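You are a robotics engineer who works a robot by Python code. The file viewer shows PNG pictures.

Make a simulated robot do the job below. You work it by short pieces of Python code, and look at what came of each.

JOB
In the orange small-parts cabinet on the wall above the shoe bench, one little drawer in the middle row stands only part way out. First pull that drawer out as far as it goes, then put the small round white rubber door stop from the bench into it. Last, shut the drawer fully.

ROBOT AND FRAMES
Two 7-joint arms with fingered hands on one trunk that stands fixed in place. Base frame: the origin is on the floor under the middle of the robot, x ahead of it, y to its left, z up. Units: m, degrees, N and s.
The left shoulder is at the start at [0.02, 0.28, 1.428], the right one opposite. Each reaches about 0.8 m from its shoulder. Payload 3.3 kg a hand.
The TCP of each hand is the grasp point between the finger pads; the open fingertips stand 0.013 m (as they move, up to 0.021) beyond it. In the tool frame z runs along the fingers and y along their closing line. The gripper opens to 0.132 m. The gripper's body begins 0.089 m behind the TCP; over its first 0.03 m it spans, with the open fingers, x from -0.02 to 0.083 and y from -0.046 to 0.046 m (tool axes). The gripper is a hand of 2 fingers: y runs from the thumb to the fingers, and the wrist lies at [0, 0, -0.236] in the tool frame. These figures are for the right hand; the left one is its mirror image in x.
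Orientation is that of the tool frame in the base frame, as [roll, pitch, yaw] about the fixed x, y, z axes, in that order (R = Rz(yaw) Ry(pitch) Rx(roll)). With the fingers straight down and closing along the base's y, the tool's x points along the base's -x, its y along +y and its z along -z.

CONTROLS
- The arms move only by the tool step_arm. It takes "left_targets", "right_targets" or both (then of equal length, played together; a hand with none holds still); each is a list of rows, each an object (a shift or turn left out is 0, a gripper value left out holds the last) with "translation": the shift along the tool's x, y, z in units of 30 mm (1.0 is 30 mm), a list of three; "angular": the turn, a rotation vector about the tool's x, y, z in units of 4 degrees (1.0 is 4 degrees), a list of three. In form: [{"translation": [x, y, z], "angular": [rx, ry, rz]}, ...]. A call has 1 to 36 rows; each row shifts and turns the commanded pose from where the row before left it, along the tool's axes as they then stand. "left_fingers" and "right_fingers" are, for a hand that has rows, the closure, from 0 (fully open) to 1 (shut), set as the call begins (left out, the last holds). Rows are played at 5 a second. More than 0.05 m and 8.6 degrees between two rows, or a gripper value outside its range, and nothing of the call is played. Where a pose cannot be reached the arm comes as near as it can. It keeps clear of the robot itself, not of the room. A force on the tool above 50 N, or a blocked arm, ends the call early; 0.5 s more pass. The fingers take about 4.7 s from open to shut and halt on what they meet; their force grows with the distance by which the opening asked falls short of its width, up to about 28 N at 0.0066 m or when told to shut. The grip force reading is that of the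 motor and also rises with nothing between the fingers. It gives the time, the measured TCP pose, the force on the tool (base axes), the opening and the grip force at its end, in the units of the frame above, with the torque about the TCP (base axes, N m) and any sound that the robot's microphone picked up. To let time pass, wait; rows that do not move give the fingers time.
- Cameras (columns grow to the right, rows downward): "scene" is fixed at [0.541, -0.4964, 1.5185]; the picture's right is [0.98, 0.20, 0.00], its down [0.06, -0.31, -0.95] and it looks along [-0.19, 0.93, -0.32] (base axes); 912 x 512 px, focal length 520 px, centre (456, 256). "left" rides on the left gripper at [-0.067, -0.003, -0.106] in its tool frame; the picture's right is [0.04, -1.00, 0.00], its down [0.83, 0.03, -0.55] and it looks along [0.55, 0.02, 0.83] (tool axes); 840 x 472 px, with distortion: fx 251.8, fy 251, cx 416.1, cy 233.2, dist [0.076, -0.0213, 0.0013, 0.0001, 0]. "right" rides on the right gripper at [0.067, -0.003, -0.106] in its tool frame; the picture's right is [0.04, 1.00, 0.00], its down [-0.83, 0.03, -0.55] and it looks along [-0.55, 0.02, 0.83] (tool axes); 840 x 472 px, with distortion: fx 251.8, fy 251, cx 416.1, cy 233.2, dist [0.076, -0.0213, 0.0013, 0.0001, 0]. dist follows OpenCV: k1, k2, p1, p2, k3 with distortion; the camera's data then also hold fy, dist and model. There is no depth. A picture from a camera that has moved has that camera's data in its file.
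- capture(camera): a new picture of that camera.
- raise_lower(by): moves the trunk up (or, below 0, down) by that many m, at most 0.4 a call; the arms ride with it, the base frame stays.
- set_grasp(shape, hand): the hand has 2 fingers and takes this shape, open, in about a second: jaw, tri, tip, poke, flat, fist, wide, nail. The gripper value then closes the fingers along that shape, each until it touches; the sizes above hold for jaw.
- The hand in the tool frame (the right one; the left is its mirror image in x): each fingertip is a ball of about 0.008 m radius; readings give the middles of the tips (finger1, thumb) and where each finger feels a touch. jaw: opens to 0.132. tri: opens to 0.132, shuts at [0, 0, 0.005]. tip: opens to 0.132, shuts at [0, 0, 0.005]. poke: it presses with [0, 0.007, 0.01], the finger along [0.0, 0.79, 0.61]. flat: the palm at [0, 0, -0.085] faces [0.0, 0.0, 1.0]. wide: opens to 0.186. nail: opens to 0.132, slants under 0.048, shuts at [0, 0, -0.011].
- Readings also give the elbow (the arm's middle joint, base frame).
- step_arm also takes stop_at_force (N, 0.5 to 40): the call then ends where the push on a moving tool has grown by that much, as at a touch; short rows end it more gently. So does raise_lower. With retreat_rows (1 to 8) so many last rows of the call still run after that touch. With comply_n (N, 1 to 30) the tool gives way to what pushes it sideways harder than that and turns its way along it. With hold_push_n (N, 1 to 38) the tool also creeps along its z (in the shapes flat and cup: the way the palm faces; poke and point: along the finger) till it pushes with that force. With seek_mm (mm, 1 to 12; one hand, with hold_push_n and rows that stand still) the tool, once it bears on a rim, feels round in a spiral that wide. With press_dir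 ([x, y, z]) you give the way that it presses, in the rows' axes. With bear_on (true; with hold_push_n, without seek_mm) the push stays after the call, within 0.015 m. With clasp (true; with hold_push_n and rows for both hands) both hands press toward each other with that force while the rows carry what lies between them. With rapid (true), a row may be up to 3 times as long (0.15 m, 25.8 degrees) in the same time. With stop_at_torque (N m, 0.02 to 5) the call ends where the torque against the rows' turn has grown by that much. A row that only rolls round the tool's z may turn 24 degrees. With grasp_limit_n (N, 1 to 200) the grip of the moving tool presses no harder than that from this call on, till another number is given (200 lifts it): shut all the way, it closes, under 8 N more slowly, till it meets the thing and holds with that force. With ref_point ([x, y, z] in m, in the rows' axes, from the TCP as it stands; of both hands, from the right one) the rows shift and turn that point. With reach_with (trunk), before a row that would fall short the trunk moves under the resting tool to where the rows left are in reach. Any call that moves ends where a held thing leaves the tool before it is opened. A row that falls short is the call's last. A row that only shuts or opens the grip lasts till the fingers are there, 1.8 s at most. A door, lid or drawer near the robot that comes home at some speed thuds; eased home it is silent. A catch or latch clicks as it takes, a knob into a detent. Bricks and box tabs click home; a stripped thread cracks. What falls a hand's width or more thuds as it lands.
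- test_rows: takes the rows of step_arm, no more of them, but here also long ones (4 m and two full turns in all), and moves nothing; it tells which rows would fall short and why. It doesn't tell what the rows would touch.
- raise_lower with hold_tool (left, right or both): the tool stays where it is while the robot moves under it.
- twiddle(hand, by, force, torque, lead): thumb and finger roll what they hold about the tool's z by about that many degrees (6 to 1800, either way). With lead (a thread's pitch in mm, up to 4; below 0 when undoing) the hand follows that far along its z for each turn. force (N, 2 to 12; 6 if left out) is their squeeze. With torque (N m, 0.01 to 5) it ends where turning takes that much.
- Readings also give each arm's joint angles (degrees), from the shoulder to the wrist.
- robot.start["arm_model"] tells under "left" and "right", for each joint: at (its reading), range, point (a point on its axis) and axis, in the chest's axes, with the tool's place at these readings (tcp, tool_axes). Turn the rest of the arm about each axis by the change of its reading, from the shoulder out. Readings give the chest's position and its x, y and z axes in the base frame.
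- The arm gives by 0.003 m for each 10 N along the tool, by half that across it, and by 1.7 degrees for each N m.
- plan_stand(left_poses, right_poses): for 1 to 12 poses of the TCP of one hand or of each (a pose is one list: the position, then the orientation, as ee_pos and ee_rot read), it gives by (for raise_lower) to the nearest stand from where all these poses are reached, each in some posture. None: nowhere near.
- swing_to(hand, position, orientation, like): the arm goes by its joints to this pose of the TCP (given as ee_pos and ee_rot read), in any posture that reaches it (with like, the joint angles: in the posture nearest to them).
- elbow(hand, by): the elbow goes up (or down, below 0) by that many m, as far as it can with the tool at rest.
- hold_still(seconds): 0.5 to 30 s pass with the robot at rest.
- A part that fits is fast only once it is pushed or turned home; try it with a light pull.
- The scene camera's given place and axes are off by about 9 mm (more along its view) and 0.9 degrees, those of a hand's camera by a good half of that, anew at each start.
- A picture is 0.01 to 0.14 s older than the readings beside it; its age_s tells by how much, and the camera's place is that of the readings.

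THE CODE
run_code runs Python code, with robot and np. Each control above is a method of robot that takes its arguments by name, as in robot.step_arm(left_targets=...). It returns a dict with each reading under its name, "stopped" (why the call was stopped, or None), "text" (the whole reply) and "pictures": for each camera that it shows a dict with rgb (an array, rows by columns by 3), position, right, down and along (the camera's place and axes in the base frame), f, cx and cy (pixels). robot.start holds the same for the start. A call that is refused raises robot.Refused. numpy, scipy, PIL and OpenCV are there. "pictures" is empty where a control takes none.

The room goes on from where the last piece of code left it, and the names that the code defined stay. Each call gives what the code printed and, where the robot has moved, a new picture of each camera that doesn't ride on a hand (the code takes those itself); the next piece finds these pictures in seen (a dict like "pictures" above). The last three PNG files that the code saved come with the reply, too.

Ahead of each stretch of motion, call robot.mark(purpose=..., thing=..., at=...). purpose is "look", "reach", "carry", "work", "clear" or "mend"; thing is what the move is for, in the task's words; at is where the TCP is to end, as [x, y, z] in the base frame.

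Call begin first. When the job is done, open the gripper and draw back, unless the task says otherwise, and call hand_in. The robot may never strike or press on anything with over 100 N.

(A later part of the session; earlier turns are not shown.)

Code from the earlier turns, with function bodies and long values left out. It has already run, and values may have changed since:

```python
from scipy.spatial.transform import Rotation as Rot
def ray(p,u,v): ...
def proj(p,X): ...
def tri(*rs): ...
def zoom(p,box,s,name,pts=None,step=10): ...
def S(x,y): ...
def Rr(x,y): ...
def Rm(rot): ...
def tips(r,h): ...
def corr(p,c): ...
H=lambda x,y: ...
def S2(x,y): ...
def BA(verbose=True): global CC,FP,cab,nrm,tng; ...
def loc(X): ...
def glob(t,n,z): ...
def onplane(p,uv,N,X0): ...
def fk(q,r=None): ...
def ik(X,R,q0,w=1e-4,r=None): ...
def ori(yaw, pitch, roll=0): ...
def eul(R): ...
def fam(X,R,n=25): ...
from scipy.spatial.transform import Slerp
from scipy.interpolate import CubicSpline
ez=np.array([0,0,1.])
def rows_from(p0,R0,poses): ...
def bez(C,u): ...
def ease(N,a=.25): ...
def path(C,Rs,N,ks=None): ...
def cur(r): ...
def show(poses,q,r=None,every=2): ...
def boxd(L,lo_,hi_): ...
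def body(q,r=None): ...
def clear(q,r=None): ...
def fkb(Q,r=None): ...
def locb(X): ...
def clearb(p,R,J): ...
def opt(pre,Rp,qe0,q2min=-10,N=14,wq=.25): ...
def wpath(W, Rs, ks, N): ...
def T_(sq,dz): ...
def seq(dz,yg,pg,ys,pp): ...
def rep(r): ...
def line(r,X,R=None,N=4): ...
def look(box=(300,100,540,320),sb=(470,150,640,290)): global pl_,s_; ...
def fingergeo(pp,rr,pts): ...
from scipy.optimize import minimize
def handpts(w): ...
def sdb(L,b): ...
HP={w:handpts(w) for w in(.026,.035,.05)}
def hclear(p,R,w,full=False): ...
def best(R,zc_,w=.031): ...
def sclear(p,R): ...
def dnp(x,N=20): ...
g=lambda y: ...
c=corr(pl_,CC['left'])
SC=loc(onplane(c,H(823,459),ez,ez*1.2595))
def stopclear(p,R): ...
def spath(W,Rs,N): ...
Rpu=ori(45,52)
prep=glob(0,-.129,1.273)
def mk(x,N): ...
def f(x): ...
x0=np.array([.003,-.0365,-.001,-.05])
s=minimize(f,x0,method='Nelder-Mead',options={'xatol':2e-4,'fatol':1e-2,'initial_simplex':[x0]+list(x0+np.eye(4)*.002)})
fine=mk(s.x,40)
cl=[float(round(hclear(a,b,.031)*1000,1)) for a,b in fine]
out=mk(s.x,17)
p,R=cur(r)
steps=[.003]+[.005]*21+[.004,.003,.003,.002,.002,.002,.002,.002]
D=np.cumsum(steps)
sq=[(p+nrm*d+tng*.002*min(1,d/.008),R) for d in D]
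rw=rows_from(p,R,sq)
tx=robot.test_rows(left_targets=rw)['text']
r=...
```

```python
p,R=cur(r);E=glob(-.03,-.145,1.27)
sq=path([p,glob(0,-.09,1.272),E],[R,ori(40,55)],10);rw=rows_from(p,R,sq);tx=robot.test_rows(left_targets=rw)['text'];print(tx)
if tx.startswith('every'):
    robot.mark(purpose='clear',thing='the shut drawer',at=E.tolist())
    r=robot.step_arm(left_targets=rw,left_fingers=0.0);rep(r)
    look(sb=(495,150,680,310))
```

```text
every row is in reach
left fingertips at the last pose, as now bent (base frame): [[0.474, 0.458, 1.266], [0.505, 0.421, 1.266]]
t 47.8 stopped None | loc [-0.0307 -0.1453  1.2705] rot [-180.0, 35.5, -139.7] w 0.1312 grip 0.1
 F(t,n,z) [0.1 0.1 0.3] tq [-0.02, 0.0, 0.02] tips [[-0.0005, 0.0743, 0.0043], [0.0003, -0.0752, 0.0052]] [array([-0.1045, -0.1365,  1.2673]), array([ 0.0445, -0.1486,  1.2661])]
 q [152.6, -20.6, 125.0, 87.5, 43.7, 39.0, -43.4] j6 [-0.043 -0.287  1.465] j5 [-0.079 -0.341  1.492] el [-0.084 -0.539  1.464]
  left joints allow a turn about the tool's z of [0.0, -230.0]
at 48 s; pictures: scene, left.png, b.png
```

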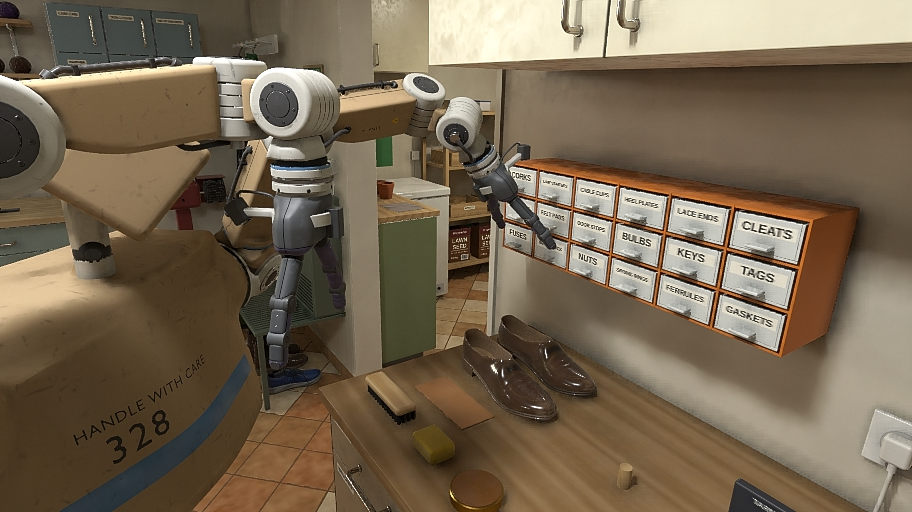

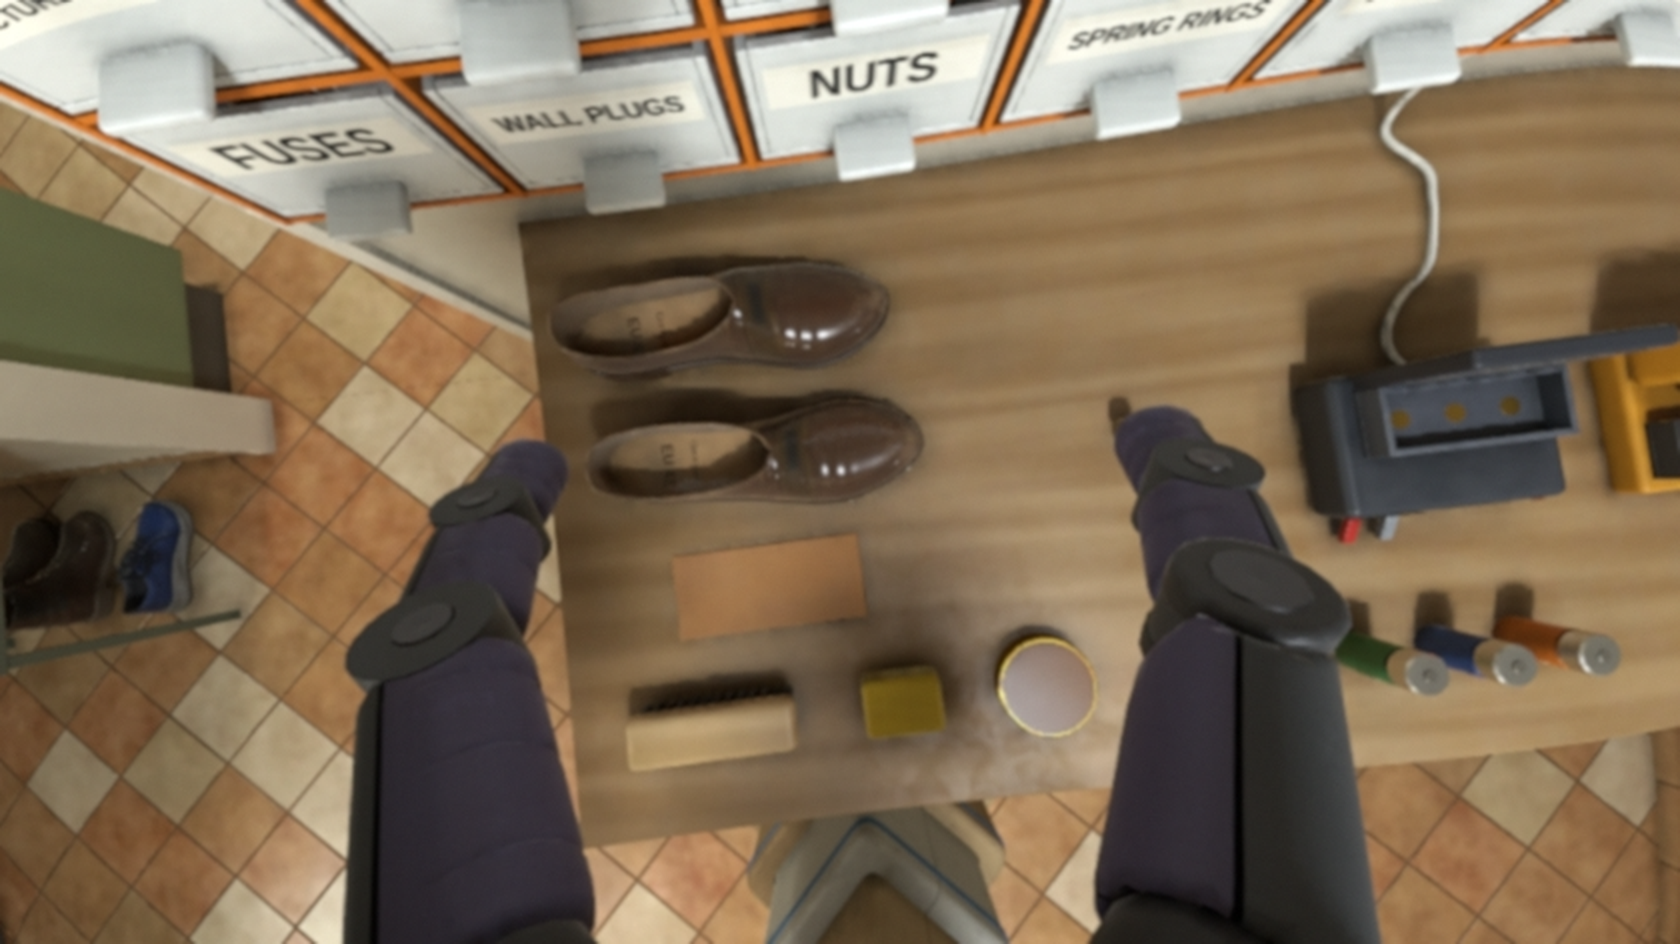

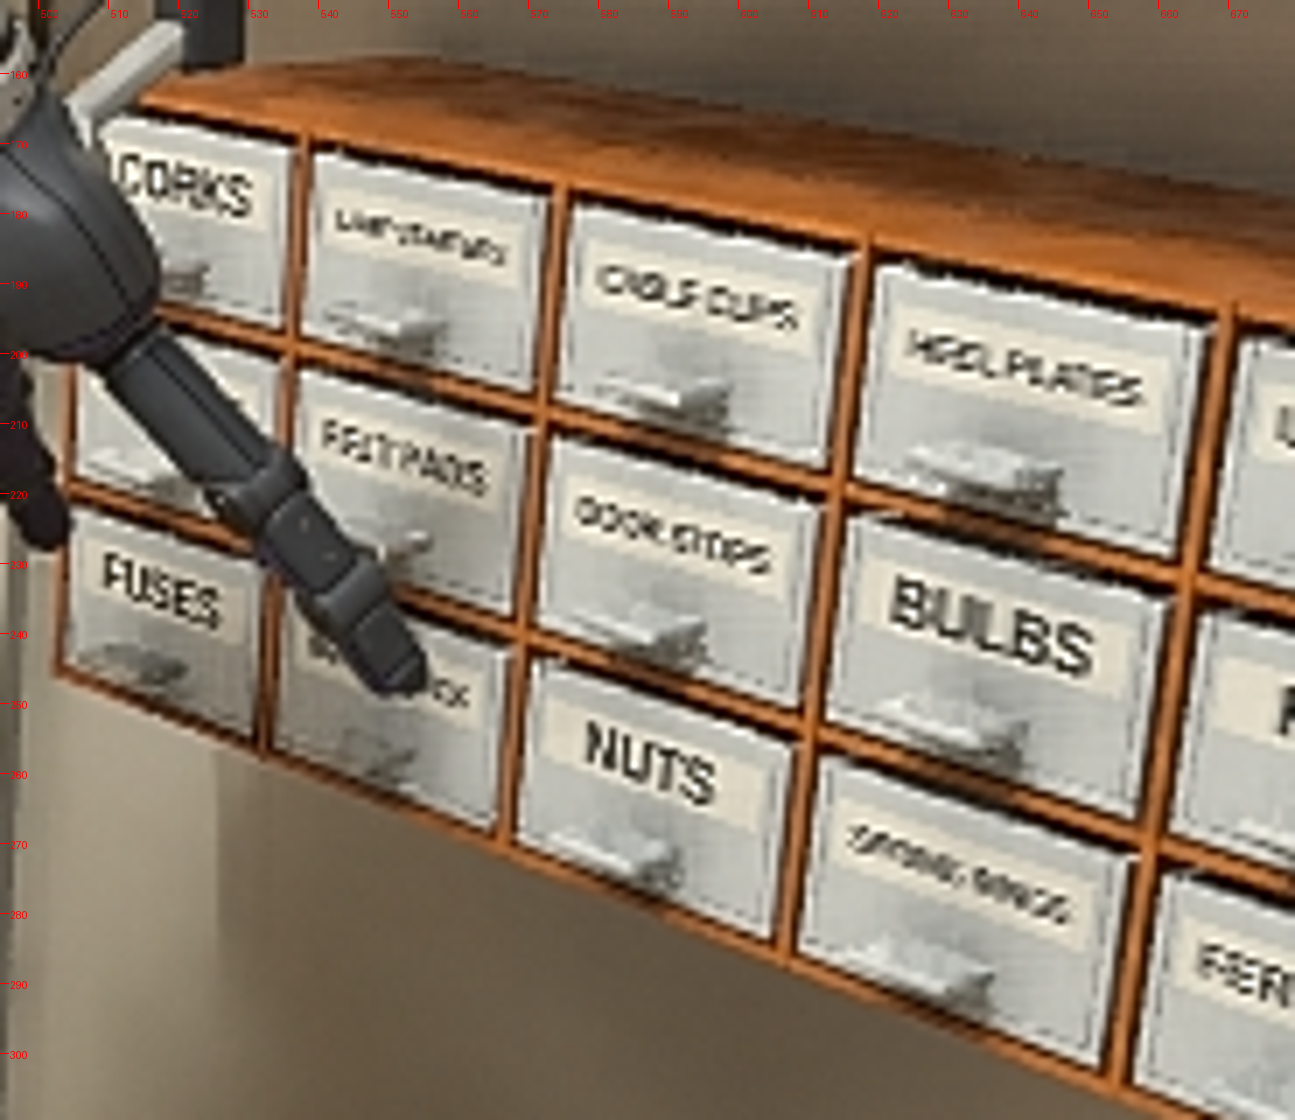

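Request:
hand_in()

```text
Handed in.
```

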